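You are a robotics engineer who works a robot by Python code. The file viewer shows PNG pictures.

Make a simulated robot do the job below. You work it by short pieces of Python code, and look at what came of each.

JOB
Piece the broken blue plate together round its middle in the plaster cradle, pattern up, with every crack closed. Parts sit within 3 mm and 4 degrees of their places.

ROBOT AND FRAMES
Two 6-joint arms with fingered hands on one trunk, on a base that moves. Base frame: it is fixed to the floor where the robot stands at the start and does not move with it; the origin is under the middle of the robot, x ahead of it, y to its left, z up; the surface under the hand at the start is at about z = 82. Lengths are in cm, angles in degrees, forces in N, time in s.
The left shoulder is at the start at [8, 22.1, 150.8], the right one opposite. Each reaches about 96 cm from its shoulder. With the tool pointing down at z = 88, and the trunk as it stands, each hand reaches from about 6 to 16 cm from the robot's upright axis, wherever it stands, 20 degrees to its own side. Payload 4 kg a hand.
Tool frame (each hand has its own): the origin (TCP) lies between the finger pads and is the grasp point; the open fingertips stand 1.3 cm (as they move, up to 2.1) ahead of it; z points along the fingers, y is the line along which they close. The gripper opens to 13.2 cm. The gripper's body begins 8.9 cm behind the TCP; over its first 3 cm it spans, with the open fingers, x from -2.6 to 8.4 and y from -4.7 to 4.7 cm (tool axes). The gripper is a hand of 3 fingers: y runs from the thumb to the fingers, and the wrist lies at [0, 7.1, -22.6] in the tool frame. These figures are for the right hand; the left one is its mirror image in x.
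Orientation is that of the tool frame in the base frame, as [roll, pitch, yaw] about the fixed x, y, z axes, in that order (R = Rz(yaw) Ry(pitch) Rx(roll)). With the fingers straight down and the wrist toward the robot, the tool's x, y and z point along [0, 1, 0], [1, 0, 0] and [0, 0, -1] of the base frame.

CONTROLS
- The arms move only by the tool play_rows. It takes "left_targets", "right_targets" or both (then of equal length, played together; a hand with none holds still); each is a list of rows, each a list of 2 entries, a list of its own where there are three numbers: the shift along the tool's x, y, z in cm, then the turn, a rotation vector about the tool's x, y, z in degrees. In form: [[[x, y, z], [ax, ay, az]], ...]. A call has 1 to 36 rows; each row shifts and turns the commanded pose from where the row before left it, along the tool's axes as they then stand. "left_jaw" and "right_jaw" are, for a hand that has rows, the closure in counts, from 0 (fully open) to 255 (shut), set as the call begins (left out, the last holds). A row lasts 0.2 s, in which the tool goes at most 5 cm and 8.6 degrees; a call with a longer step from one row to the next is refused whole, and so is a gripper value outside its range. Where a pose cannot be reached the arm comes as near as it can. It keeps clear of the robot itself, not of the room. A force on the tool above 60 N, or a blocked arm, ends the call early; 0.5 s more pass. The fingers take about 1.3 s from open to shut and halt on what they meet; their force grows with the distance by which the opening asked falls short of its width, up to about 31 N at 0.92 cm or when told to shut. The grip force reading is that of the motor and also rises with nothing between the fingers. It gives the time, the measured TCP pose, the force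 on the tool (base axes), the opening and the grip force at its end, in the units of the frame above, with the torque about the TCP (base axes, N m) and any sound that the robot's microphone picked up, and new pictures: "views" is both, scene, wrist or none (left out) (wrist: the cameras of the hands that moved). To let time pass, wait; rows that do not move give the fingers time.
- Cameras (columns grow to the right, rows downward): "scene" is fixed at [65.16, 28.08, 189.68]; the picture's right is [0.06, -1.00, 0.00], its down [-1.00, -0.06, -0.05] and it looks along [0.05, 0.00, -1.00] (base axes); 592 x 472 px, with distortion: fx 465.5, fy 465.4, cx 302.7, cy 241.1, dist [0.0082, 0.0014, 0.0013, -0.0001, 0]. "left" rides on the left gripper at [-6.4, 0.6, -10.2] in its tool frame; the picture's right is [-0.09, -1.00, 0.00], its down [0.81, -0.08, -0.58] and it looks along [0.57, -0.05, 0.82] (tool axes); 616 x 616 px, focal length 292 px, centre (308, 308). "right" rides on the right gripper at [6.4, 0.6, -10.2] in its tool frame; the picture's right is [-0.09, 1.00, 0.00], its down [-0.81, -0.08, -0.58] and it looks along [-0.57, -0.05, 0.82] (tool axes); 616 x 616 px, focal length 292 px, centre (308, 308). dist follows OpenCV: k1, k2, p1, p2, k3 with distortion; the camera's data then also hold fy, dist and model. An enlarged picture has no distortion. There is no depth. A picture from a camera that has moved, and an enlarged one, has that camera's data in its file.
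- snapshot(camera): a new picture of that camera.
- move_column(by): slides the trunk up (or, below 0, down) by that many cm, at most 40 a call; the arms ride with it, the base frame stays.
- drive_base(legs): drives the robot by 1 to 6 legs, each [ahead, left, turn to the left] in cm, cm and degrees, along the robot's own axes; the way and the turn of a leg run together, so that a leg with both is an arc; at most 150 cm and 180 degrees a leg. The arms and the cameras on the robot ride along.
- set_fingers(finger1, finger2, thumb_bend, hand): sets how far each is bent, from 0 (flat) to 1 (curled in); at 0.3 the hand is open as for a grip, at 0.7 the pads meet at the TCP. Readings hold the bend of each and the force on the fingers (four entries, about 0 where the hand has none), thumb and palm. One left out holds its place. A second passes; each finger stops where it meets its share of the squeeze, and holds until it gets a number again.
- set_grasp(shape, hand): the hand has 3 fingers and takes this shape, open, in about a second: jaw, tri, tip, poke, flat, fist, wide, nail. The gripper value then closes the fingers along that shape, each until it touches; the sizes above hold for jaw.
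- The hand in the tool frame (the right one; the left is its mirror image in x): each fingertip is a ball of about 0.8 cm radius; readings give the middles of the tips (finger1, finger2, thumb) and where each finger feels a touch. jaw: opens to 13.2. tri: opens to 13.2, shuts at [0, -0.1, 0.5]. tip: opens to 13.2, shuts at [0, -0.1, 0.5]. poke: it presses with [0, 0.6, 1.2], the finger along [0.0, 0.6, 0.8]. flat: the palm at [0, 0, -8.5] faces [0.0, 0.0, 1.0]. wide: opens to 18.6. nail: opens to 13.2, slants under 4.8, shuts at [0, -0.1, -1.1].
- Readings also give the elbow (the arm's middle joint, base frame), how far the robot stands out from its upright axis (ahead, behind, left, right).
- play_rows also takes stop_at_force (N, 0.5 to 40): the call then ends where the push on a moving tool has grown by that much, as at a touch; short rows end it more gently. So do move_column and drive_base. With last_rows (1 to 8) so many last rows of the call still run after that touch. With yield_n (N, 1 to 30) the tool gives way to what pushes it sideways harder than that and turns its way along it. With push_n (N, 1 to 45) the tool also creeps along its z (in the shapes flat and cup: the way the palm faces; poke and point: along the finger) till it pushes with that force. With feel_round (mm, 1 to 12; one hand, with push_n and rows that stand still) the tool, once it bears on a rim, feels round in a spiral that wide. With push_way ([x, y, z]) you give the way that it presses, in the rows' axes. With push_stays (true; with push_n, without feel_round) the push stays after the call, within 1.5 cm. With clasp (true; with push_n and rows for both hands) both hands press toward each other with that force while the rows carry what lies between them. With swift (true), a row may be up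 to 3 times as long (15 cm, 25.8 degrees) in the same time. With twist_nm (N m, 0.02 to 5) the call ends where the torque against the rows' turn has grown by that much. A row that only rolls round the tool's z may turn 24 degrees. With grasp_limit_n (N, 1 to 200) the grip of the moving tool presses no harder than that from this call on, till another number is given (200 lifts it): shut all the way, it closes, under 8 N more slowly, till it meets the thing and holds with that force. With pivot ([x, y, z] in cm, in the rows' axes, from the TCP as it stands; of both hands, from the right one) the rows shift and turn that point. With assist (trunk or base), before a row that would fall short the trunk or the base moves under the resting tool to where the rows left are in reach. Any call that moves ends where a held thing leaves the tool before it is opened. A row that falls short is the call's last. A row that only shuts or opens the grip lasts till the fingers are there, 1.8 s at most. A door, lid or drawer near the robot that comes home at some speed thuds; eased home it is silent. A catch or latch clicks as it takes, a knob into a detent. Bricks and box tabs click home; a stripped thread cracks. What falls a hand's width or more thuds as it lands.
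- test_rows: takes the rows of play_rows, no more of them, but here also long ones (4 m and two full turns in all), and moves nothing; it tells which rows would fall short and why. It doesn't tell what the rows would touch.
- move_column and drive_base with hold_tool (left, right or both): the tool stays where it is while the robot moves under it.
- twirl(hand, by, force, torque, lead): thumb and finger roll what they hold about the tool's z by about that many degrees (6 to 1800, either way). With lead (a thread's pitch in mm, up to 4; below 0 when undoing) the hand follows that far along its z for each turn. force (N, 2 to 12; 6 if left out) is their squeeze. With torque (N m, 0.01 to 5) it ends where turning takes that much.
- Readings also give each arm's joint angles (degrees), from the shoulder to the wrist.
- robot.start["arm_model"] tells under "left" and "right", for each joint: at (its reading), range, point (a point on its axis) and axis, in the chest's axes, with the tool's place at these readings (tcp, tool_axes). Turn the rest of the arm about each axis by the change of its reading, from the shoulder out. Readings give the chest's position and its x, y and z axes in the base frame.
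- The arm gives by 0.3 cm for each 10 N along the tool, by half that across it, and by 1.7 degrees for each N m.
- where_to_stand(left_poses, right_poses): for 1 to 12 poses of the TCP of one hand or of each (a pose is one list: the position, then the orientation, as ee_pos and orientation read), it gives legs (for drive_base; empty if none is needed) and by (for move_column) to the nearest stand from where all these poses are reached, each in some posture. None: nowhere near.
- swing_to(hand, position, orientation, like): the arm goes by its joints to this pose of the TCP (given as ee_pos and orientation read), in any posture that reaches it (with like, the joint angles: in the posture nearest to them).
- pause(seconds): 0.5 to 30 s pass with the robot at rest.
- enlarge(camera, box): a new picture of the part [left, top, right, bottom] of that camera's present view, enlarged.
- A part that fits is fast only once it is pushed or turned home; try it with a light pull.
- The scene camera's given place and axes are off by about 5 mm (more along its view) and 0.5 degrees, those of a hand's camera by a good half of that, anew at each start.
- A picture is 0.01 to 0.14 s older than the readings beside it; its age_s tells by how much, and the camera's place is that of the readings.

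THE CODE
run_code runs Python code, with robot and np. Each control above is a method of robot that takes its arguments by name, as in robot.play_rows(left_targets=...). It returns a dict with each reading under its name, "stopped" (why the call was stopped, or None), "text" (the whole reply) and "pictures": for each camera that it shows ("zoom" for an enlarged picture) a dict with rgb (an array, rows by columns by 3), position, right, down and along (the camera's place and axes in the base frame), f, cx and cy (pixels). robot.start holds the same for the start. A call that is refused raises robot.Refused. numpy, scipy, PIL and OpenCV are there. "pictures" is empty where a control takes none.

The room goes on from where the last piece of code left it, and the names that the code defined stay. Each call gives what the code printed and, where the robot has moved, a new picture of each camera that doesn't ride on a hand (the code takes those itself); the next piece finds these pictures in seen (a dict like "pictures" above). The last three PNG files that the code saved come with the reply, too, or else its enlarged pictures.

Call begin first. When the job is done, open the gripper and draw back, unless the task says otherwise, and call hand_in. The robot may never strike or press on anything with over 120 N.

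Request:
begin()

```text
The code runs in /workdir/runs/start0.
t: 0.0
left_ee_pos: [52.23, 67.44, 108.18]
left_orientation: [179.9, -0.1, 89.9]
left_contact_force: [-0.7, 0.4, -0.3]
left_moment: [-0.01, -0.01, 0.01]
left_grip_width: 13.15
left_grip_force: 0.1
left_shape: jaw
left_bend: [0.3, 0.3, 0.3]
left_finger forces: [0.0, 0.0, 0.0, 0.1, 0.0, 0.0]
left_fingertips: [[-1.21, 7.33, 0.56], [1.2, 7.41, 0.5], [0.11, -7.55, 0.41]]
left_joint angles: [42.7, 68.1, 0.0, 10.5, -26.8, -108.3, -44.6]
left_elbow: [34.56, 46.68, 140.26]
right_ee_pos: [67.85, -4.82, 107.74]
right_orientation: [-179.9, 0.0, 90.0]
right_contact_force: [1.0, 0.7, 0.8]
right_moment: [0.02, 0.07, 0.04]
right_grip_width: 13.19
right_grip_force: 0.0
right_shape: jaw
right_bend: [0.3, 0.3, 0.3]
right_finger forces: [0.0, 0.1, 0.1, 0.0, 0.0, 0.0]
right_fingertips: [[1.19, 7.36, 0.57], [-1.18, 7.38, 0.54], [-0.07, -7.46, 0.38]]
right_joint angles: [-15.7, 70.8, 0.0, 5.6, 10.6, -114.9, 17.1]
right_elbow: [43.33, -12.0, 142.22]
trunk travel left (down, up): [-76.1, 7.9]
robot x, y, heading: [0.21, -0.18, -0.1]
stands out: [81.1, 29.0, 72.9, 32.8]
chest position: [0.6, -1.75, 150.97]
chest axes: [[1.0, 0.0, -0.0038], [0.0, 0.9999, 0.0115], [0.0038, -0.0115, 0.9999]]
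at 0 s; pictures: scene
```

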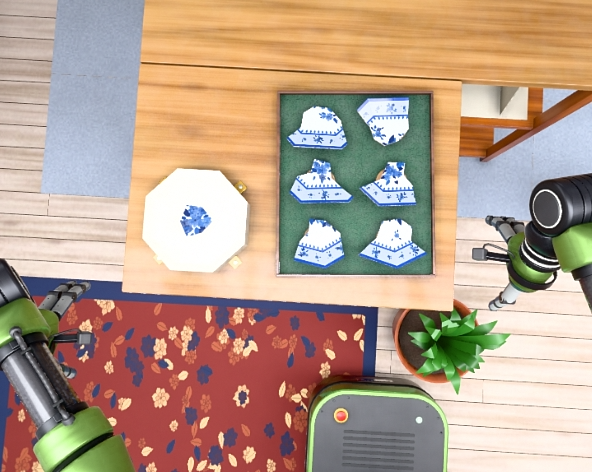

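```python
from PIL import Image
import cv2
print(robot.start.keys())
r=robot.enlarge(camera="scene",box=[130,155,265,290])
z1=r['pictures']['zoom']; print({k:v for k,v in z1.items() if k!='rgb'}, z1['rgb'].shape)
Image.fromarray(z1['rgb']).save('cradle.png')
r=robot.enlarge(camera="scene",box=[265,85,455,285])
z2=r['pictures']['zoom']; print({k:v for k,v in z2.items() if k!='rgb'}, z2['rgb'].shape)
Image.fromarray(z2['rgb']).save('tray.png')
print(robot.start['arm_model'])
```

```text
dict_keys(['stopped', 'text', 't', 'left_ee_pos', 'left_orientation', 'left_contact_force', 'left_moment', 'left_grip_width', 'left_grip_force', 'left_shape', 'left_bend', 'left_finger forces', 'left_fingertips', 'left_joint angles', 'left_elbow', 'right_ee_pos', 'right_orientation', 'right_contact_force', 'right_moment', 'right_grip_width', 'right_grip_force', 'right_shape', 'right_bend', 'right_finger forces', 'right_fingertips', 'right_joint angles', 'right_elbow', 'trunk travel left (down, up)', 'robot x, y, heading', 'stands out', 'chest position', 'chest axes', 'pictures', 'arm_model'])
{'position': array([ 65.16,  28.08, 189.68]), 'right': array([ 0.0561, -0.9984,  0.    ]), 'down': array([-0.9973, -0.056 , -0.0483]), 'along': array([ 0.0482,  0.0027, -0.9988]), 'f': 1641.8, 'cx': 666.5, 'cy': 303.6, 'age_s': 0.081} (476, 592, 3)
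{'position': array([ 65.16,  28.08, 189.68]), 'right': array([ 0.0561, -0.9984,  0.    ]), 'down': array([-0.9973, -0.056 , -0.0483]), 'along': array([ 0.0482,  0.0027, -0.9988]), 'f': 1107.8, 'cx': 159.7, 'cy': 371.7, 'age_s': 0.081} (476, 592, 3)
{'left': {'at': [42.68, 68.15, 0.0, 10.51, -26.79, -108.31, -44.58], 'range': [[-107.0, 107.0], [-66.0, 124.0], [0.0, 0.0], [2.0, 147.0], [-164.0, 164.0], [-115.0, 115.0], [-172.0, 172.0]], 'point': [[7.38, 23.93, 9.94], [7.42, 23.81, -0.42], [15.12, 30.84, -4.66], [34.09, 48.24, -11.04], [41.45, 54.94, -16.96], [58.23, 70.35, -21.64], [53.78, 70.24, -27.05]], 'axis': [[-0.0038, 0.0115, 0.9999], [0.6779, -0.7351, 0.011], [0.0, 0.0, 0.0], [0.6779, -0.7351, 0.011], [-0.7215, -0.6624, 0.2015], [0.5417, -0.7213, -0.4316], [0.6361, 0.0161, 0.7715]], 'slides': [False, False, False, False, False, False, False], 'tcp': [51.36, 69.88, -44.26], 'tool_axes': [[-0.0001, 0.9998, -0.0208], [1.0, 0.0003, 0.0088], [0.0088, -0.0208, -0.9997]]}, 'right': {'at': [-15.74, 70.82, 0.0, 5.59, 10.56, -114.9, 17.06], 'range': [[-107.0, 107.0], [-66.0, 124.0], [0.0, 0.0], [2.0, 147.0], [-164.0, 164.0], [-115.0, 115.0], [-172.0, 172.0]], 'point': [[7.38, -20.23, 10.45], [7.42, -20.35, 0.09], [17.66, -17.51, -3.6], [42.75, -10.51, -8.63], [52.15, -7.94, -14.88], [73.93, -1.87, -20.33], [69.47, -1.99, -25.72]], 'axis': [[0.0038, -0.0115, -0.9999], [0.2712, -0.9625, 0.0121], [0.0, 0.0, 0.0], [0.2712, -0.9625, 0.0121], [0.9365, 0.2609, -0.2343], [0.2259, -0.9599, -0.1662], [-0.6376, -0.0167, -0.7702]], 'slides': [False, False, False, False, False, False, False], 'tcp': [67.01, -2.36, -42.93], 'tool_axes': [[0.0001, 0.9998, -0.0218], [1.0, 0.0, 0.0067], [0.0067, -0.0218, -0.9997]]}}
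at 0 s; pictures: cradle.png, tray.png
```

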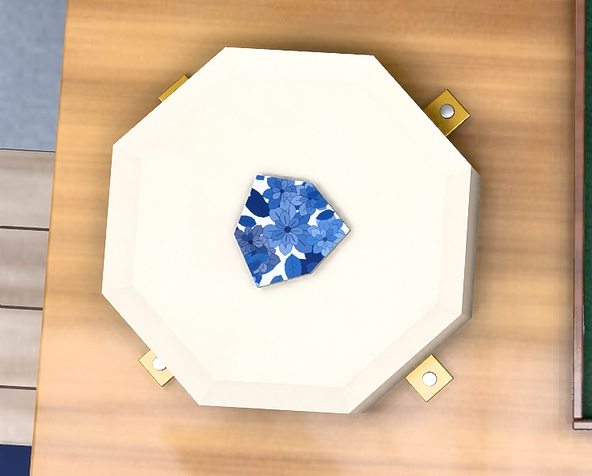

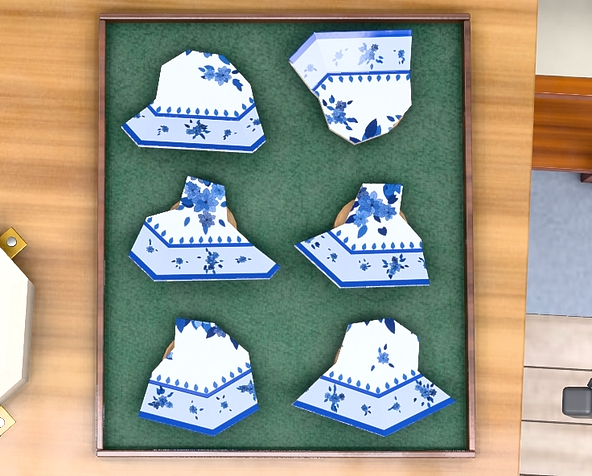

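```python
cent={'A':(318,128),'B':(384,120),'C':(321,183),'D':(388,184),'E':(319,243),'F':(393,243),'M':(196,220)}
Z={}
for k,(u,v) in cent.items():
    r=robot.enlarge(camera="scene",box=[u-45,v-36,u+45,v+36])
    Z[k]=r['pictures']['zoom']
    print(k,Z[k]['f'],Z[k]['cx'],Z[k]['cy'],Z[k]['rgb'].shape)
Image.fromarray(np.vstack([np.hstack([Z['A']['rgb'],Z['B']['rgb']]),np.hstack([Z['C']['rgb'],Z['D']['rgb']])])).save('z1.png')
Image.fromarray(np.vstack([np.hstack([Z['E']['rgb'],Z['F']['rgb']]),np.hstack([Z['M']['rgb'],Z['M']['rgb']*0])])).save('z2.png')
l=robot.snapshot(camera='left')['pictures']['left']; rr=robot.snapshot(camera='right')['pictures']['right']
Image.fromarray(np.hstack([l['rgb'],rr['rgb']])).save('hands.png')
print({k:v for k,v in l.items() if k!='rgb'})
```

```text
A 3062.7 195.0 982.7 (476, 592, 3)
B 3062.7 -239.1 1035.2 (476, 592, 3)
C 3062.7 175.6 620.5 (476, 592, 3)
D 3062.7 -265.1 614.0 (476, 592, 3)
E 3062.7 188.6 225.5 (476, 592, 3)
F 3062.7 -298.0 225.8 (476, 592, 3)
M 3065.4 998.3 377.1 (476, 592, 3)
{'position': array([ 52.82,  61.08, 118.35]), 'right': array([-9.956e-01, -9.380e-02, -6.000e-04]), 'down': array([-0.0769,  0.8131,  0.5771]), 'along': array([-0.0536,  0.5746, -0.8167]), 'f': 292.3, 'cx': 308.0, 'cy': 308.0, 'age_s': 0.089}
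at 0 s; pictures: z1.png, z2.png, hands.png
```

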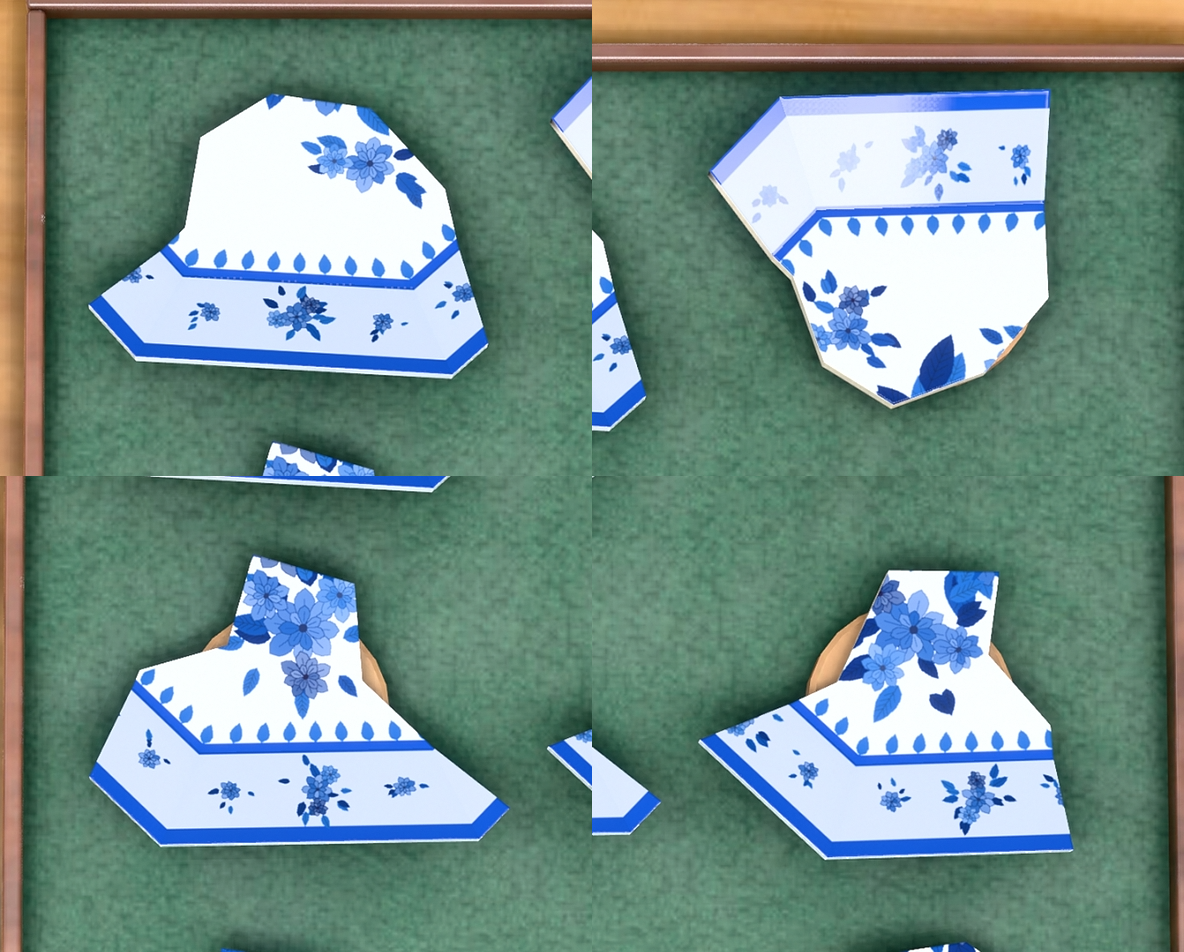

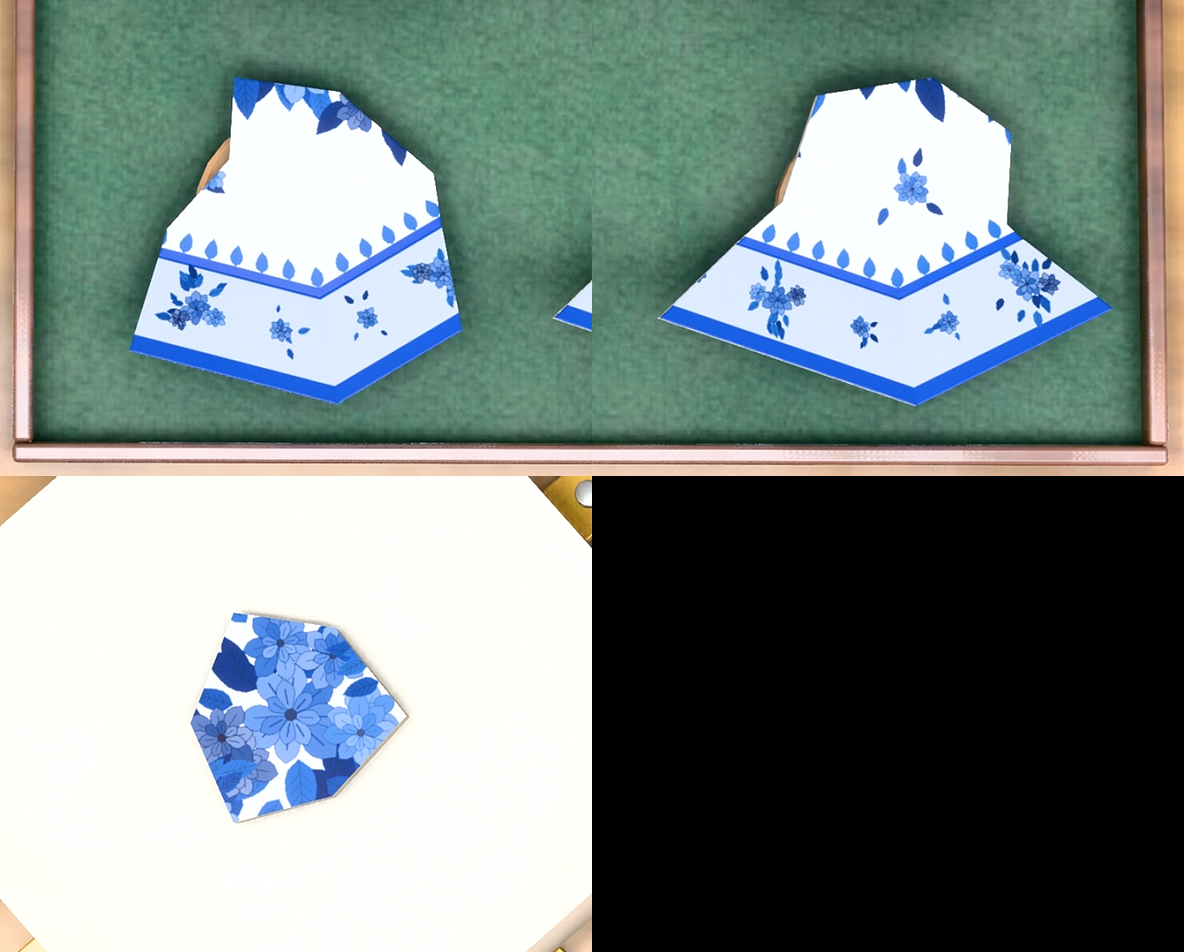

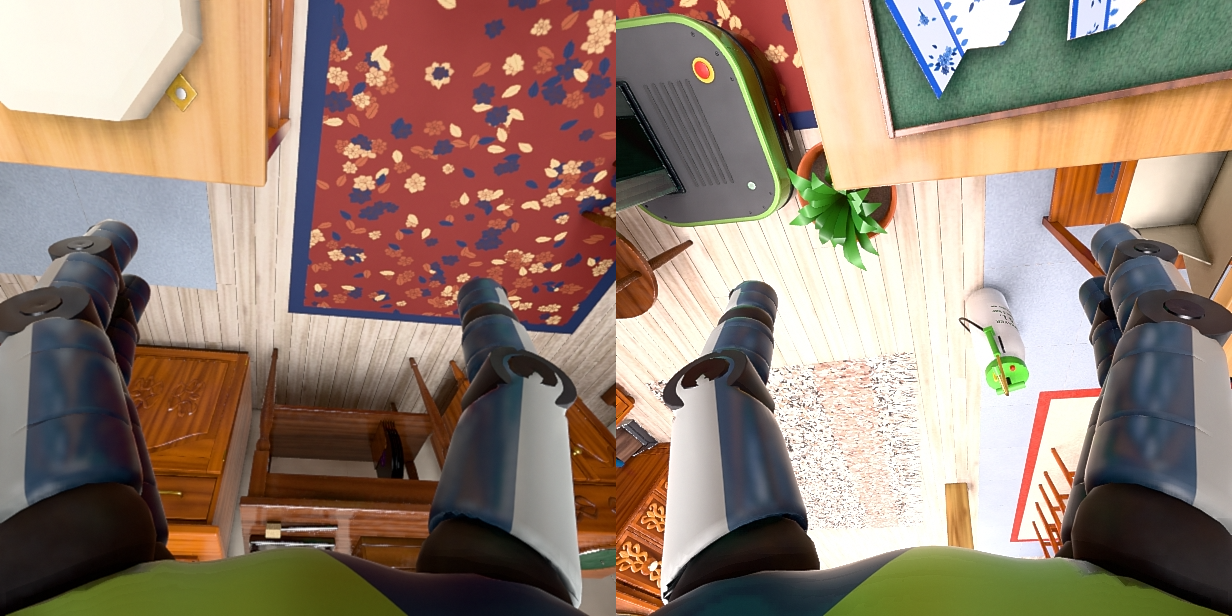

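```python
from scipy.spatial.transform import Rotation as Rot
from scipy.optimize import least_squares
np.set_printoptions(precision=2,suppress=True,linewidth=160)
def ray(p,u,v):
    d=np.array(p['along'])+np.array(p['right'])*(u-p['cx'])/p['f']+np.array(p['down'])*(v-p['cy'])/p['f']
    return np.array(p['position'],float),d/np.linalg.norm(d)
def onz(p,u,v,z):
    o,d=ray(p,u,v); return o+d*(z-o[2])/d[2]
def proj(p,X):
    d=np.asarray(X,float)-np.array(p['position']); w=d@np.array(p['along'])
    return np.stack([p['cx']+p['f']*(d@np.array(p['right']))/w,p['cy']+p['f']*(d@np.array(p['down']))/w],-1)
def tri(obs):
    A=np.zeros((3,3));b=np.zeros(3)
    for p,u,v in obs:
        o,d=ray(p,u,v);M=np.eye(3)-np.outer(d,d);A+=M;b+=M@o
    X=np.linalg.solve(A,b)
    return X,[float(np.linalg.norm(np.cross(X-ray(p,u,v)[0],ray(p,u,v)[1]))) for p,u,v in obs]
print('F right tip',tri([(Z['F'],1111-592,308),(rr,940-616,97)]))
print('tray corner',tri([(z2,474,457),(rr,893-616,136)]))
print('screw',tri([(z1,160,364),(l,180,94)]))
S0=robot.start['pictures']['scene']
print({k:v for k,v in S0.items() if k!='rgb'})
print('table corner L',tri([(S0,123,292),(l,266,186)]))
print('table corner R',tri([(S0,453,311),(rr,836-616,189)]))
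AM=robot.start['arm_model']
def fk(hand,q,chest=None,full=False):
    m=AM[hand]; R=np.eye(3); t=np.zeros(3); pts=[]
    for i in range(7):
        a=np.array(m['axis'][i]); p=np.array(m['point'][i]); pts.append(R@p+t)
        if np.linalg.norm(a)<.5: continue
        Ri=Rot.from_rotvec(a/np.linalg.norm(a)*np.radians(q[i]-m['at'][i])).as_matrix()
        t=t+R@(p-Ri@p); R=R@Ri
    P=R@np.array(m['tcp'])+t; T=R@np.array(m['tool_axes']).T
    if chest is not None:
        c,C=chest; P=c+C@P; T=C@T; pts=[c+C@x for x in pts]
    return (P,T,pts) if full else (P,T)
st=robot.start
ch=(np.array(st['chest position']),np.array(st['chest axes']).T)
for h in ['left','right']:
    P,T,pts=fk(h,st[h+'_joint angles'],ch,True); print(P,st[h+'_ee_pos']); print(T); print(Rot.from_euler('xyz',st[h+'_orientation'],degrees=True).as_matrix()); print(np.array(pts))
```

```text
F right tip (array([69.16,  1.81, 90.65]), [0.39650013989820687, 0.3965001398981989])
tray corner (array([64.53, -0.96, 86.42]), [0.7303430534348699, 0.730343053434851])
screw (array([64.85, 61.28, 83.4 ]), [0.498315160861226, 0.4983151608612162])
{'position': array([ 65.16,  28.08, 189.68]), 'right': array([ 0.06, -1.  ,  0.  ]), 'down': array([-1.  , -0.06, -0.05]), 'along': array([ 0.05,  0.  , -1.  ]), 'f': 465.5, 'cx': 302.7, 'cy': 241.1, 'fy': 465.4, 'dist': array([ 0.01,  0.  ,  0.  , -0.  ,  0.  ]), 'model': 'radial', 'age_s': 0.081}
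table corner L (array([56.63, 69.04, 82.99]), [0.42440749035838826, 0.4244074903583676])
table corner R (array([56.55, -6.59, 81.01]), [0.8236246253622217, 0.8236246253622326])
[ 51.74  68.62 107.26] [52.23, 67.44, 108.18]
[[-0.    1.    0.  ]
 [ 1.    0.   -0.01]
 [-0.01  0.   -1.  ]]
[[ 0.  1.  0.]
 [ 1. -0.  0.]
 [ 0.  0. -1.]]
[[  8.02  22.06 161.16]
 [  8.02  22.06 150.8 ]
 [ 15.7   29.14 146.6 ]
 [ 34.63  46.62 140.32]
 [ 41.96  53.38 134.44]
 [ 58.72  68.85 129.85]
 [ 54.24  68.79 124.46]]
[ 67.45  -3.65 107.75] [67.85, -4.82, 107.74]
[[ 0.    1.    0.  ]
 [ 1.   -0.   -0.01]
 [-0.01  0.   -1.  ]]
[[ 0.  1. -0.]
 [ 1. -0.  0.]
 [ 0. -0. -1.]]
[[  8.02 -22.1  161.16]
 [  8.02 -22.1  150.8 ]
 [ 18.25 -19.22 147.1 ]
 [ 43.32 -12.19 142.04]
 [ 52.7   -9.55 135.79]
 [ 74.46  -3.43 130.32]
 [ 69.98  -3.48 124.95]]
at 0 s; pictures: none, as the robot has not moved
```

```python
import time, pickle
ST=dict(robot.start)
def upd(r):
    for k,v in r.items():
        if k not in('pictures',): ST[k]=v
    return r
def pose(h):
    return np.array(ST[h+'_ee_pos'],float),Rot.from_euler('xyz',ST[h+'_orientation'],degrees=True).as_matrix()
def chest(): return (np.array(ST['chest position']),np.array(ST['chest axes']).T)
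def eul(R): return [float(x) for x in Rot.from_matrix(R).as_euler('xyz',degrees=True)]
def Rz(a): return Rot.from_euler('z',a,degrees=True).as_matrix()
def Rx(a): return Rot.from_euler('x',a,degrees=True).as_matrix()
def Ry(a): return Rot.from_euler('y',a,degrees=True).as_matrix()
RD=np.array([[0,1,0],[1,0,0],[0,0,-1.]])
def down(yaw): return Rz(yaw)@RD   # tool y points at azimuth yaw
def mkrows(P0,R0,wps,step=3.0,astep=6.0,nmin=1):
    rows=[];P,R=P0.copy(),R0.copy()
    for P1,R1 in wps:
        P1=np.array(P1,float); rv=Rot.from_matrix(R.T@R1).as_rotvec()
        n=int(max(nmin,np.ceil(np.linalg.norm(P1-P)/step),np.ceil(np.degrees(np.linalg.norm(rv))/astep)))
        dp=(P1-P)/n; dR=Rot.from_rotvec(rv/n).as_matrix()
        for i in range(n):
            rows.append([[float(x) for x in R.T@dp],[float(x) for x in np.degrees(rv/n)]]); P=P+dp; R=R@dR
    return rows
ZERO=[[0,0,0],[0,0,0]]
def brief(h):
    print(h,'t',ST['t'],'pos',ST[h+'_ee_pos'],'ori',ST[h+'_orientation'],'F',ST[h+'_contact_force'],'w',ST[h+'_grip_width'],'gf',ST[h+'_grip_force'],'q',ST[h+'_joint angles'],'stopped',ST['stopped'])
def play(h,rows,jaw=None,**kw):
    r=None
    for i in range(0,len(rows),36):
        a={h+'_targets':rows[i:i+36]}
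        if jaw is not None: a[h+'_jaw']=int(jaw)
        r=upd(robot.play_rows(**a,**kw))
        if r['stopped']: print('STOPPED',r['stopped']); break
    return r
def go(h,wps,step=3.0,astep=6.0,jaw=None,nmin=1,quiet=False,**kw):
    P,R=pose(h); r=play(h,mkrows(P,R,wps,step,astep,nmin),jaw,**kw)
    if not quiet: brief(h)
    return r
def test(h,wps,step=3.0,astep=6.0):
    P,R=pose(h); rows=mkrows(P,R,wps,step,astep)
    if len(rows)>36: rows=mkrows(P,R,wps,10,20)
    return robot.test_rows(**{h+'_targets':rows})['text']
IDX=[0,1,3,4,5,6]
def ik(h,P,R,q0=None,ch=None):
    ch=ch or chest(); rg=np.array(AM[h]['range'])[IDX]
    q0=np.array(ST[h+'_joint angles'] if q0 is None else q0,float)
    def f(x):
        q=np.zeros(7);q[IDX]=x; p,T=fk(h,q,ch)
        return np.r_[p-P,20*Rot.from_matrix(T@R.T).as_rotvec()]
    s=least_squares(f,np.clip(q0[IDX],rg[:,0]+.1,rg[:,1]-.1),bounds=(rg[:,0],rg[:,1]),max_nfev=60)
    q=np.zeros(7);q[IDX]=s.x
    return q,float(np.linalg.norm(s.fun))
for h,P in [('left',[73,52,92]),('left',[80,17,92]),('right',[80,17,92])]:
  for dx,dy in [(15,15)]:
    c,C=chest(); c=c+[dx,dy,0]
    for sgn in (1,-1):
      q=None
      for yaw in range(0,sgn*361,sgn*30):
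        q,e=ik(h,np.array(P,float),down(180+yaw),q if q is not None else [0,50,0,40,0,-40,0],(c,C)); print(h,P,180+yaw,q,round(e,2))
        if e>1: break
```

```text
left [73, 52, 92] 180 [  10.33    9.17    0.     85.5   -11.85  -52.7  -172.  ] 6.88
left [73, 52, 92] 180 [  10.33    9.17    0.     85.5   -11.85  -52.7  -172.  ] 6.88
left [80, 17, 92] 180 [ -21.9    25.58    0.     63.97  -17.48  -52.96 -152.15] 0.0
left [80, 17, 92] 210 [ -24.89   30.18    0.     56.57  -35.26  -65.63 -116.28] 0.0
left [80, 17, 92] 240 [-26.1   38.66   0.    41.95 -40.59 -80.32 -86.88] 0.0
left [80, 17, 92] 270 [-25.42  54.25   0.    12.09 -35.54 -85.97 -55.64] 0.45
left [80, 17, 92] 300 [-23.31  55.04   0.    12.09 -22.75 -95.88 -33.06] 2.08
left [80, 17, 92] 180 [ -21.9    25.58    0.     63.97  -17.48  -52.96 -152.15] 0.0
left [80, 17, 92] 150 [ -23.32   24.37    0.     64.67  -10.19  -48.24 -172.  ] 4.96
right [80, 17, 92] 180 [ -25.79   28.85    0.     58.75  -20.67  -52.4  -146.72] 0.0
right [80, 17, 92] 210 [ -26.03   27.46    0.     60.15   -9.12  -47.2  -172.  ] 3.82
right [80, 17, 92] 180 [ -25.79   28.85    0.     58.75  -20.67  -52.4  -146.72] 0.0
right [80, 17, 92] 150 [ -28.54   34.33    0.     49.55  -37.05  -65.47 -111.22] 0.0
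right [80, 17, 92] 120 [-29.5   45.51   0.    29.22 -41.06 -78.05 -80.42] 0.0
right [80, 17, 92] 90 [-28.57  54.7    0.    12.1  -34.32 -85.83 -52.84] 1.53
at 0 s; pictures: none, as the robot has not moved
```

```python
print('red button',tri([(S0,341,415),(rr,703-616,69)]))
print('led',tri([(S0,419,420),(rr,751-616,186)]))
for nm,(u,v),z in [('base front',(380,377),30),('base left',(307,440),30),('base right',(449,440),30),('pot left',(392,340),25),('pot near',(430,382),25),('leaf near',(455,392),45),('leaf left',(410,335),45)]:
    print(nm,onz(S0,u,v,z))
r=robot.enlarge(camera="scene",box=[280,260,540,470]); Image.fromarray(r['pictures']['zoom']['rgb']).save('a.png')
r=robot.enlarge(camera="right",box=[60,0,360,300]); Image.fromarray(r['pictures']['zoom']['rgb']).save('b.png')
r=robot.enlarge(camera="left",box=[0,0,320,220]); Image.fromarray(r['pictures']['zoom']['rgb']).save('c.png')
```

```text
red button (array([14.54, 12.71, 26.5 ]), [0.9757183914656287, 0.975718391465632])
led (array([ 13.03, -14.95,  23.27]), [0.8785136947828246, 0.8785136947828392])
base front [28.33 -0.21 30.  ]
base left [ 6.04 23.31 30.  ]
base right [  8.72 -24.39  30.  ]
pot left [40.2  -4.68 25.  ]
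pot near [ 26.43 -18.6   25.  ]
leaf near [ 28.54 -20.71  45.  ]
leaf left [45.07 -6.17 45.  ]
at 0 s; pictures: a.png, b.png, c.png
```

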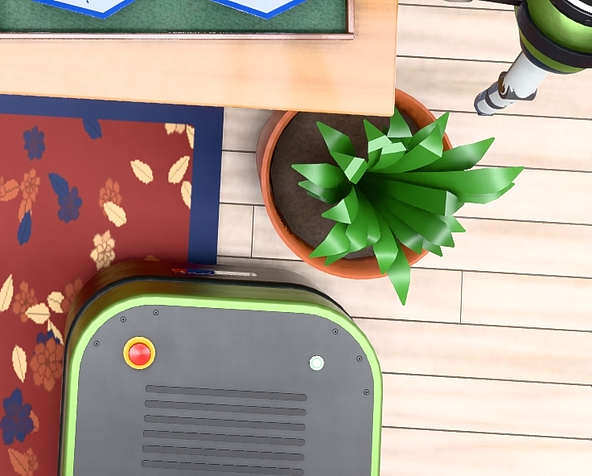

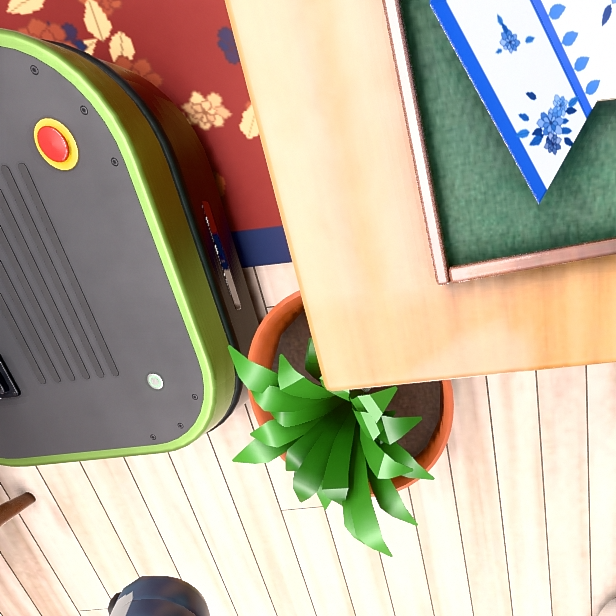

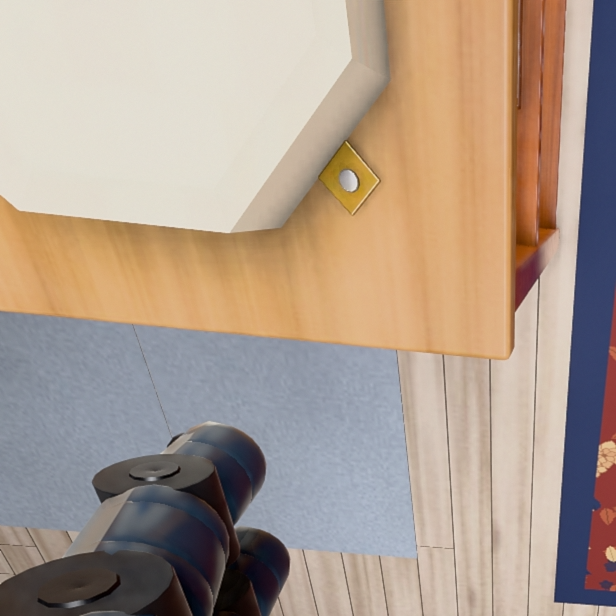

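```python
# vertices: w = on flat well, r = on rim edge, c = crease corner ; order: rim end, ..., other rim end
V={'A':dict(w=[(185,228),(200,137),(275,95),(368,108),(445,190)],r=[(90,305),(136,358),(452,376),(487,345)],c=[(184,276),(414,289)]),
'B':dict(w=[(1045-592,200),(1048-592,297),(985-592,373),(893-592,405),(822-592,362),(792-592,277)],r=[(1049-592,90),(781-592,97),(710-592,175)],c=[(817-592,210),(1045-592,201)]),
'C':dict(w=[(140,668-476),(228,645-476),(254,557-476),(355,583-476),(362,680-476)],r=[(90,775-476),(161,845-476),(480,838-476),(508,808-476)],c=[(201,754-476),(434,749-476)]),
'D':dict(w=[(838-592,682-476),(889-592,571-476),(999-592,573-476),(990-592,650-476),(1050-592,722-476)],r=[(700-592,740-476),(826-592,857-476),(1073-592,850-476)],c=[(857-592,765-476),(1054-592,759-476)]),
'E':dict(w=[(168,228),(230,160),(235,78),(340,92),(433,173)],r=[(130,350),(338,403),(462,330)],c=[(322,299),(159,257)]),
'F':dict(w=[(783-592,203),(816-592,96),(935-592,78),(1011-592,132),(1008-592,222)],r=[(660-592,317),(917-592,405),(1111-592,308)],c=[(899-592,300),(737-592,244)])}
Mv=np.array([onz(Z['M'],u,v,87)[:2] for u,v in [(233,137),(335,150),(408,240),(334,320),(235,346),(191,246)]])
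Mc=onz(Z['M'],291,239,87)[:2]
print('Mc',Mc); 
def pol(X): return np.c_[np.linalg.norm(X,axis=1),np.degrees(np.arctan2(X[:,1],X[:,0]))]
print('M',pol(Mv-Mc))
crad=np.array([onz(z1,u,v,88)[:2] for u,v in [(224,47),(374,55),(471,169),(463,317),(349,413),(198,405),(102,293),(113,144)]])
print('cradle',crad.mean(0),pol(crad-crad.mean(0)))
W={}
for k,d in V.items():
    w=np.array([onz(Z[k],u,v,89)[:2] for u,v in d['w']]); r_=np.array([onz(Z[k],u,v,90.6)[:2] for u,v in d['r']]); c=np.array([onz(Z[k],u,v,89)[:2] for u,v in d['c']])
    t=(c[1]-c[0]); L=np.linalg.norm(t); t/=L; n=np.array([-t[1],t[0]]); 
    if n@(w.mean(0)-c[0])<0: n=-n
    side=7.6; O=c[0]+t*side/2+n*side*1.2071
    W[k]=(w,r_,c,O)
    print(k,'L',round(L,2),'O',O,'n az',np.degrees(np.arctan2(-n[1],-n[0])).round(1)); print(pol(w-O).T); print(pol(r_-O).T)
```

```text
Mc [73.42 52.35]
M [[   3.98   33.24]
 [   3.34  -22.5 ]
 [   3.93  -87.28]
 [   3.1  -148.41]
 [   4.04  156.17]
 [   3.37   97.24]]
cradle [73.33 52.17] [[  12.15   22.67]
 [  12.18  -22.72]
 [  12.04  -68.4 ]
 [  12.25 -113.06]
 [  12.04 -157.5 ]
 [  12.12  156.94]
 [  12.07  112.22]
 [  12.13   66.98]]
A L 7.67 O [102.68  26.23] n az 179.9
[[   8.48    5.69    3.1     3.74    7.46]
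 [ 152.88  141.51  158.82 -147.62 -140.83]]
[[  12.72   13.46   13.46   12.95]
 [ 147.7   157.31 -157.47 -151.16]]
B L 7.61 O [89.63  9.78] n az 5.5
[[  9.97   7.02   3.78   2.96   5.6    8.41]
 [-16.99 -26.78 -18.26  37.87  49.3   39.82]]
[[ 12.92  13.47  12.49]
 [-11.35  27.62  42.53]]
C L 7.71 O [90.84 25.07] n az -175.5
[[   8.51    6.23    3.24    3.85    7.  ]
 [ 141.86  157.51  148.67 -153.68 -162.45]]
[[  12.5    13.42   13.42   12.96]
 [ 147.89  161.73 -152.79 -147.32]]
D L 6.52 O [91.22  8.46] n az -175.0
[[   7.71    3.69    3.13    5.53    8.37]
 [ 150.9   142.68 -153.3  -167.17 -156.62]]
[[  12.46   13.44   12.73]
 [ 137.61  162.16 -162.2 ]]
E L 5.53 O [77.59 25.78] n az 168.8
[[   8.35    5.5     2.93    3.61    7.6 ]
 [ 157.1   165.96  153.25 -143.17 -135.13]]
[[  12.51   13.36   12.34]
 [ 160.21 -168.91 -148.53]]
F L 5.62 O [78.56  9.5 ] n az 164.1
[[   7.44    3.81    3.18    6.15    8.46]
 [ 157.72  149.95 -141.36 -132.09 -147.05]]
[[  12.89   13.37   12.45]
 [ 147.8  -173.28 -141.88]]
at 0 s; pictures: none, as the robot has not moved
```

```python
def grasp_R(az,tilt,thumb_in=True):
    # az: outward direction of the shard; outer end higher by tilt
    if thumb_in: return Rz(az)@Ry(-tilt)@RD
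    return Rz(az)@Ry(-tilt)@Rz(180)@RD
print(grasp_R(0,9))
PL={'A':((95,26),182,(81.5,52.6),2),'B':((97.2,11.1),10,(65,51.6),185),'C':((83.1,24.8),182,(67.8,58.5),132),'D':((83.5,8.9),177,(78.4,45.7),307),'E':((70,24.3),191,(70.2,44.7),247),'F':((71,8.6),187,(76.5,60),68)}
def ikbest(h,P,R,ch):
    out=[]
    for j7 in (-150,-60,60,150):
        q,e=ik(h,np.array(P,float),R,[0,35,0,50,0,-70,j7],ch)
        if e<0.05 and not any(np.abs(q-o).max()<2 for o in out): out.append(q)
    return out
for dx,dy,dz in [(22,28,0),(22,28,-10)]:
  c,C=chest(); c=c+[dx,dy,dz]; print('=====',dx,dy,dz)
  for k,(p0,a0,p1,a1) in PL.items():
    for h in ('left','right'):
      for ti in ((True,False) if k=='B' else (True,)):
        s0=ikbest(h,[*p0,90.5],grasp_R(a0,9,ti),(c,C)); s1=ikbest(h,[*p1,89],grasp_R(a1,4,ti),(c,C))
        print(k,h,ti,[q[IDX].round().astype(int).tolist() for q in s0],'->',[q[IDX].round().astype(int).tolist() for q in s1])
```

```text
[[ 0.    0.99  0.16]
 [ 1.    0.    0.  ]
 [ 0.    0.16 -0.99]]
===== 22 28 0
A left True [] -> []
A right True [] -> []
B left True [] -> []
B left False [] -> []
B right True [] -> [[-57, 27, 58, -31, -64, -119]]
B right False [[-3, 34, 45, 10, -31, 167]] -> []
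C left True [[-27, 30, 56, -17, -59, -146]] -> [[20, -3, 97, 34, -81, 110]]
C right True [[-21, 24, 65, -11, -60, -158]] -> []
D left True [] -> [[-10, 24, 63, -26, -112, -48], [-10, 24, 63, 154, 112, 132]]
D right True [] -> []
E left True [[-36, 11, 84, -23, -74, -131]] -> [[-15, 2, 92, -36, -89, -99]]
E right True [[-26, 4, 93, -8, -67, -164]] -> [[-42, 21, 67, 18, -56, 149]]
F left True [[-48, 31, 54, -27, -69, -119]] -> [[17, 21, 67, -151, 110, -125], [17, 21, 67, 29, -110, 55]]
F right True [] -> []
===== 22 28 -10
A left True [[-21, 54, 28, -15, -55, -151]] -> []
A right True [[-18, 49, 39, -10, -58, -161]] -> []
B left True [] -> []
B left False [] -> []
B right True [] -> [[-57, 26, 76, -28, -79, -128]]
B right False [[-3, 31, 67, 7, -50, 171]] -> []
C left True [[-27, 29, 74, -15, -76, -151]] -> [[20, -1, 112, 33, -95, 120]]
C right True [[-21, 25, 81, -10, -76, -161]] -> [[-59, 61, 12, -34, -86, -66], [-59, 61, 12, 146, 86, 114]]
D left True [[-39, 49, 40, -20, -64, -139]] -> []
D right True [] -> [[-34, 43, 46, -144, 91, -92], [-34, 43, 46, 36, -91, 88]]
E left True [[-36, 13, 99, -22, -89, -137]] -> [[-15, 3, 107, -37, -102, -108]]
E right True [[-26, 6, 107, -8, -83, -166]] -> [[-42, 21, 84, 15, -72, 154]]
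F left True [[-48, 30, 72, -25, -84, -126]] -> []
F right True [] -> []
at 0 s; pictures: none, as the robot has not moved
```

```python
r=upd(robot.drive_base(legs=[[0,28,0]])); print(r['stopped'],r['robot x, y, heading'],r['left_ee_pos'],r['right_ee_pos'])
rr2=robot.snapshot(camera='right')['pictures']['right']; l2=robot.snapshot(camera='left')['pictures']['left']
Image.fromarray(np.hstack([l2['rgb'],rr2['rgb']])).save('hands.png')
print(r['text'])
```

```text
None [0.18, 28.17, -0.0] [52.88, 96.38, 107.72] [68.17, 23.59, 107.67]
t: 3.1
left_ee_pos: [52.88, 96.38, 107.72]
left_orientation: [-180.0, 0.2, 90.2]
left_contact_force: [0.9, -0.3, -0.3]
left_moment: [-0.02, 0.01, -0.02]
left_grip_width: 13.15
left_grip_force: 0.0
left_shape: jaw
left_bend: [0.3, 0.3, 0.3]
left_finger forces: [0.1, 0.0, 0.0, 0.0, 0.0, 0.0]
left_fingertips: [[-1.21, 7.33, 0.56], [1.2, 7.41, 0.5], [0.11, -7.55, 0.41]]
left_joint angles: [41.8, 68.5, 0.0, 10.3, -26.6, -108.7, -43.6]
left_elbow: [34.92, 74.41, 140.6]
right_ee_pos: [68.17, 23.59, 107.67]
right_orientation: [-179.8, 0.1, 90.1]
right_contact_force: [-0.4, -0.1, -0.6]
right_moment: [0.0, 0.01, -0.01]
right_grip_width: 13.19
right_grip_force: 0.0
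right_shape: jaw
right_bend: [0.3, 0.3, 0.3]
right_finger forces: [0.0, 0.0, 0.0, 0.0, 0.1, 0.1]
right_fingertips: [[1.19, 7.36, 0.57], [-1.18, 7.38, 0.54], [-0.07, -7.46, 0.38]]
right_joint angles: [-14.5, 70.6, 0.0, 5.4, 10.3, -114.7, 15.5]
right_elbow: [43.81, 15.12, 142.2]
trunk travel left (down, up): [-76.1, 7.9]
robot x, y, heading: [0.18, 28.17, -0.0]
stands out: [81.4, 29.0, 73.7, 30.6]
chest position: [0.54, 28.16, 151.16]
chest axes: [[1.0, 0.0023, -0.0039], [-0.0024, 1.0, -0.0011], [0.0039, 0.0011, 1.0]]
at 3 s; pictures: scene, hands.png
```

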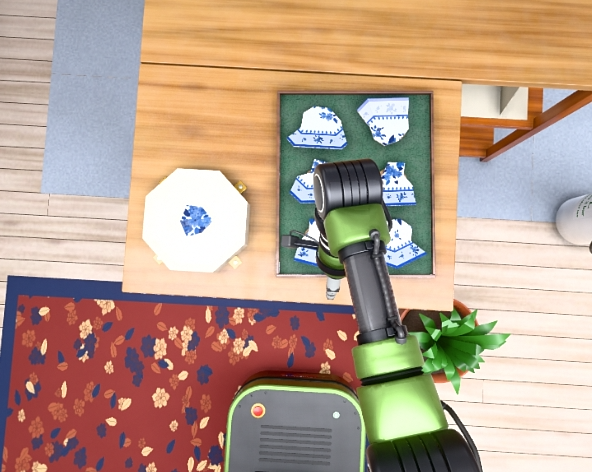

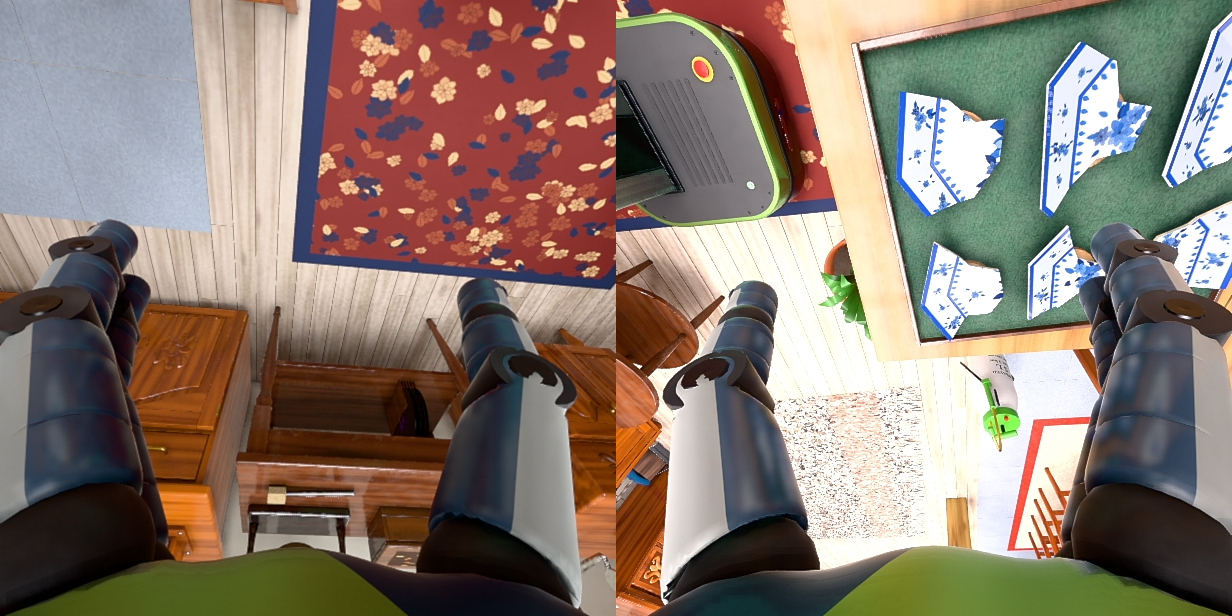

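```python
PICS={}
def shot(name,cam,box=None,save=None):
    if box is None: p=robot.snapshot(camera=cam)['pictures'][cam]
    else: p=robot.enlarge(camera=cam,box=[int(round(b)) for b in box])['pictures']['zoom']
    p=dict(p); p['cam']=cam
    if cam!='scene': p['tool']=pose(cam)
    PICS[name]=p
    if save: Image.fromarray(p['rgb']).save(save)
    return p
def show(ps,fn,cols=2):
    ims=[p['rgb'] if isinstance(p,dict) else p for p in ps]
    H=max(i.shape[0] for i in ims);Wd=max(i.shape[1] for i in ims)
    rows=int(np.ceil(len(ims)/cols)); out=np.zeros((rows*H,cols*Wd,3),np.uint8)
    for n,i in enumerate(ims): out[n//cols*H:n//cols*H+i.shape[0],n%cols*Wd:n%cols*Wd+i.shape[1]]=i
    Image.fromarray(out).save(fn)
a=shot('r0_E','right',[260,70,420,230]); b=shot('r0_C','right',[400,35,590,225]); c_=shot('r0_F','right',[270,215,410,355])
r=upd(robot.drive_base(legs=[[20,0,0]])); print(r['stopped'],r['robot x, y, heading'],r['left_ee_pos'],r['right_ee_pos'])
d=shot('r1','right')
show([a,b,c_,d],'a.png')
```

```text
None [19.83, 27.98, 0.1] [72.58, 96.53, 107.78] [87.8, 23.81, 107.58]
at 6 s; pictures: scene, a.png
```

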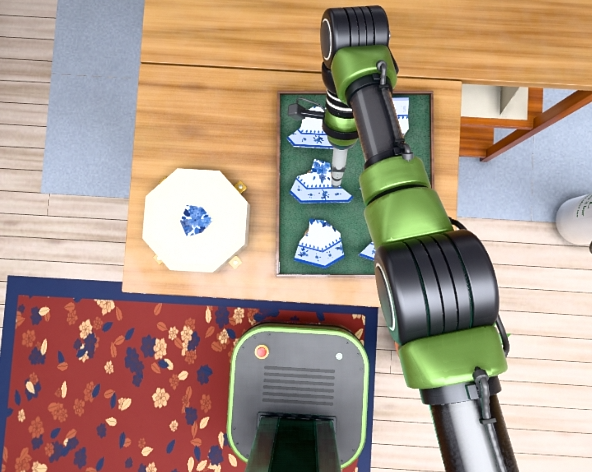

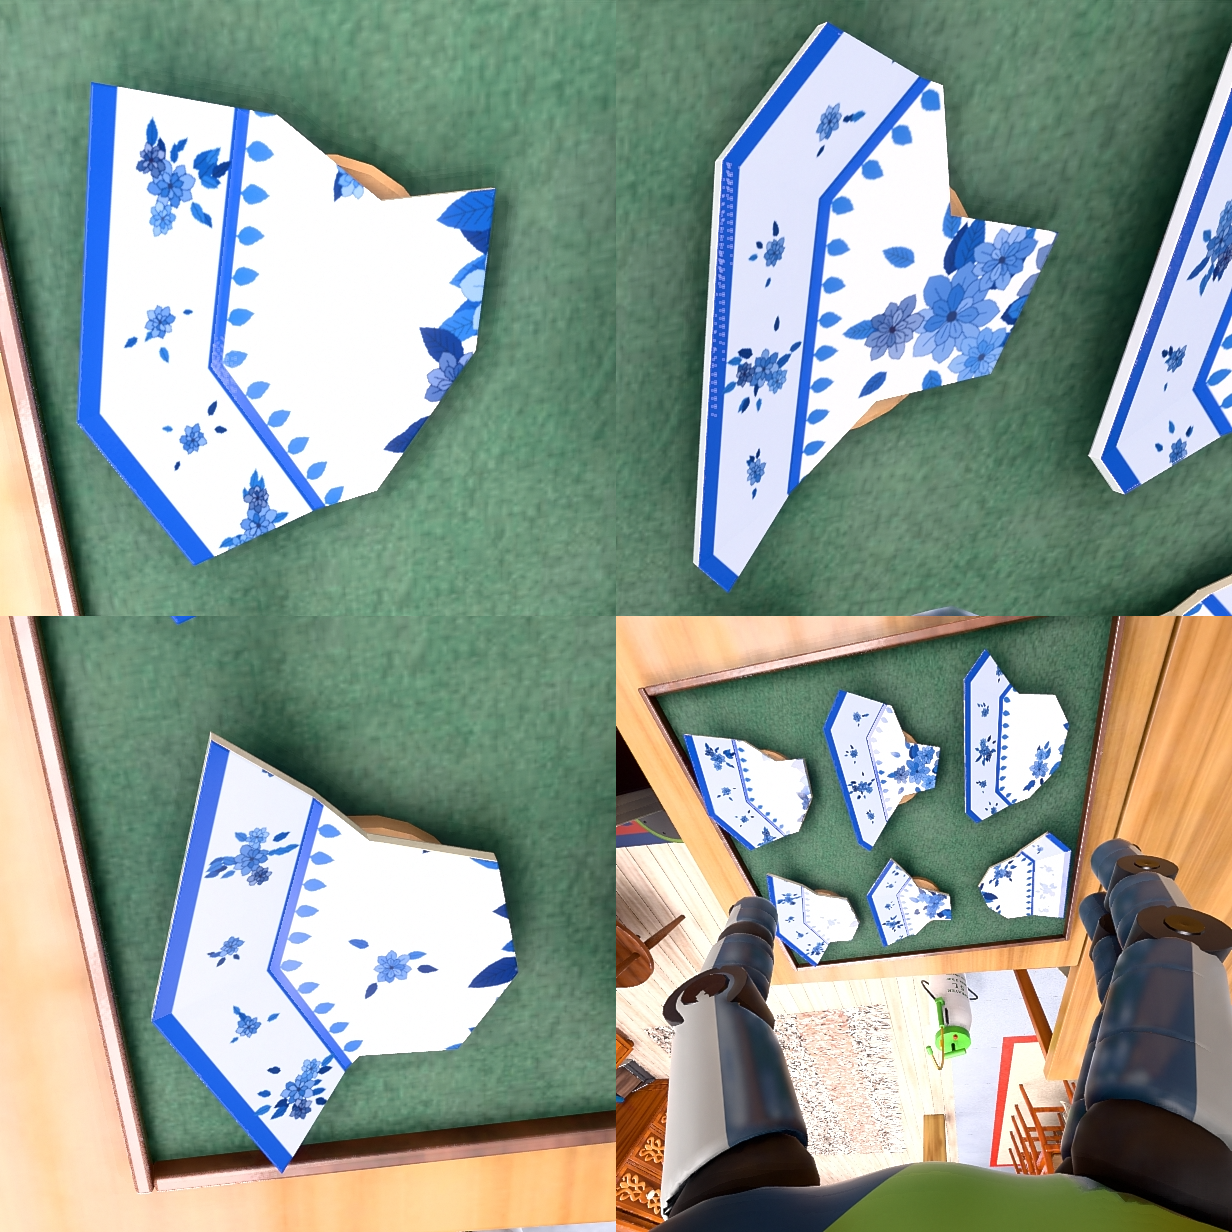

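```python
CEN={'A':(94,26.3,89.5),'B':(97.3,11.3,89.5),'C':(82.6,25,89.5),'D':(83,9.5,89.5),'E':(69.8,24.5,89.5),'F':(70.5,8.8,89.5),'M':(73.4,52.3,87)}
def zoomon(name,cam,X,rad=8.0):
    p=robot.snapshot(camera=cam)['pictures'][cam]
    X=np.array(X,float)
    pts=np.array([X+[rad*np.cos(a),rad*np.sin(a),0] for a in np.arange(0,6.28,.4)])
    if ((pts-p['position'])@p['along']).min()<2: return None
    uv=proj(p,pts); H,Wd=p['rgb'].shape[:2]
    lo=np.maximum(uv.min(0),0); hi=np.minimum(uv.max(0),[Wd,H])
    if (hi-lo).min()<20: return None
    return shot(name,cam,[lo[0],lo[1],hi[0],hi[1]])
def survey(tag,cam,keys,rad=8.0):
    out=[]
    for k in keys:
        p=zoomon(tag+'_'+k,cam,CEN[k],rad)
        if p is not None: out.append(p)
    return out
ps=survey('r1','right','ABCDEF'); show(ps,'a.png',3)
print(test('right',[([84,16,108],down(45)),([76,17,108],down(90))]))
```

```text
right hand would fall short: row 2, 3, 4, 5, 6, 7, 8, 9, 10, 11, 12, 13, 15 (row 2: joint 3, 5 at its end (1 is at the shoulder); short by 1.2 cm and 6.0 degrees; no clear posture reaches the last pose from here; it does with the base -7.1 cm ahead and 7.1 to the left; it does with the tool turned by [0.0, -15.0, 0.0] degrees about the base axes; with assist the robot looks for a place from which the rows are in reach)
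right fingertips at the last pose, as now bent (base frame): [[74.6, 24.2, 107.6], [77.0, 24.2, 107.6], [75.8, 9.3, 107.6]]
at 6 s; pictures: scene, a.png
```

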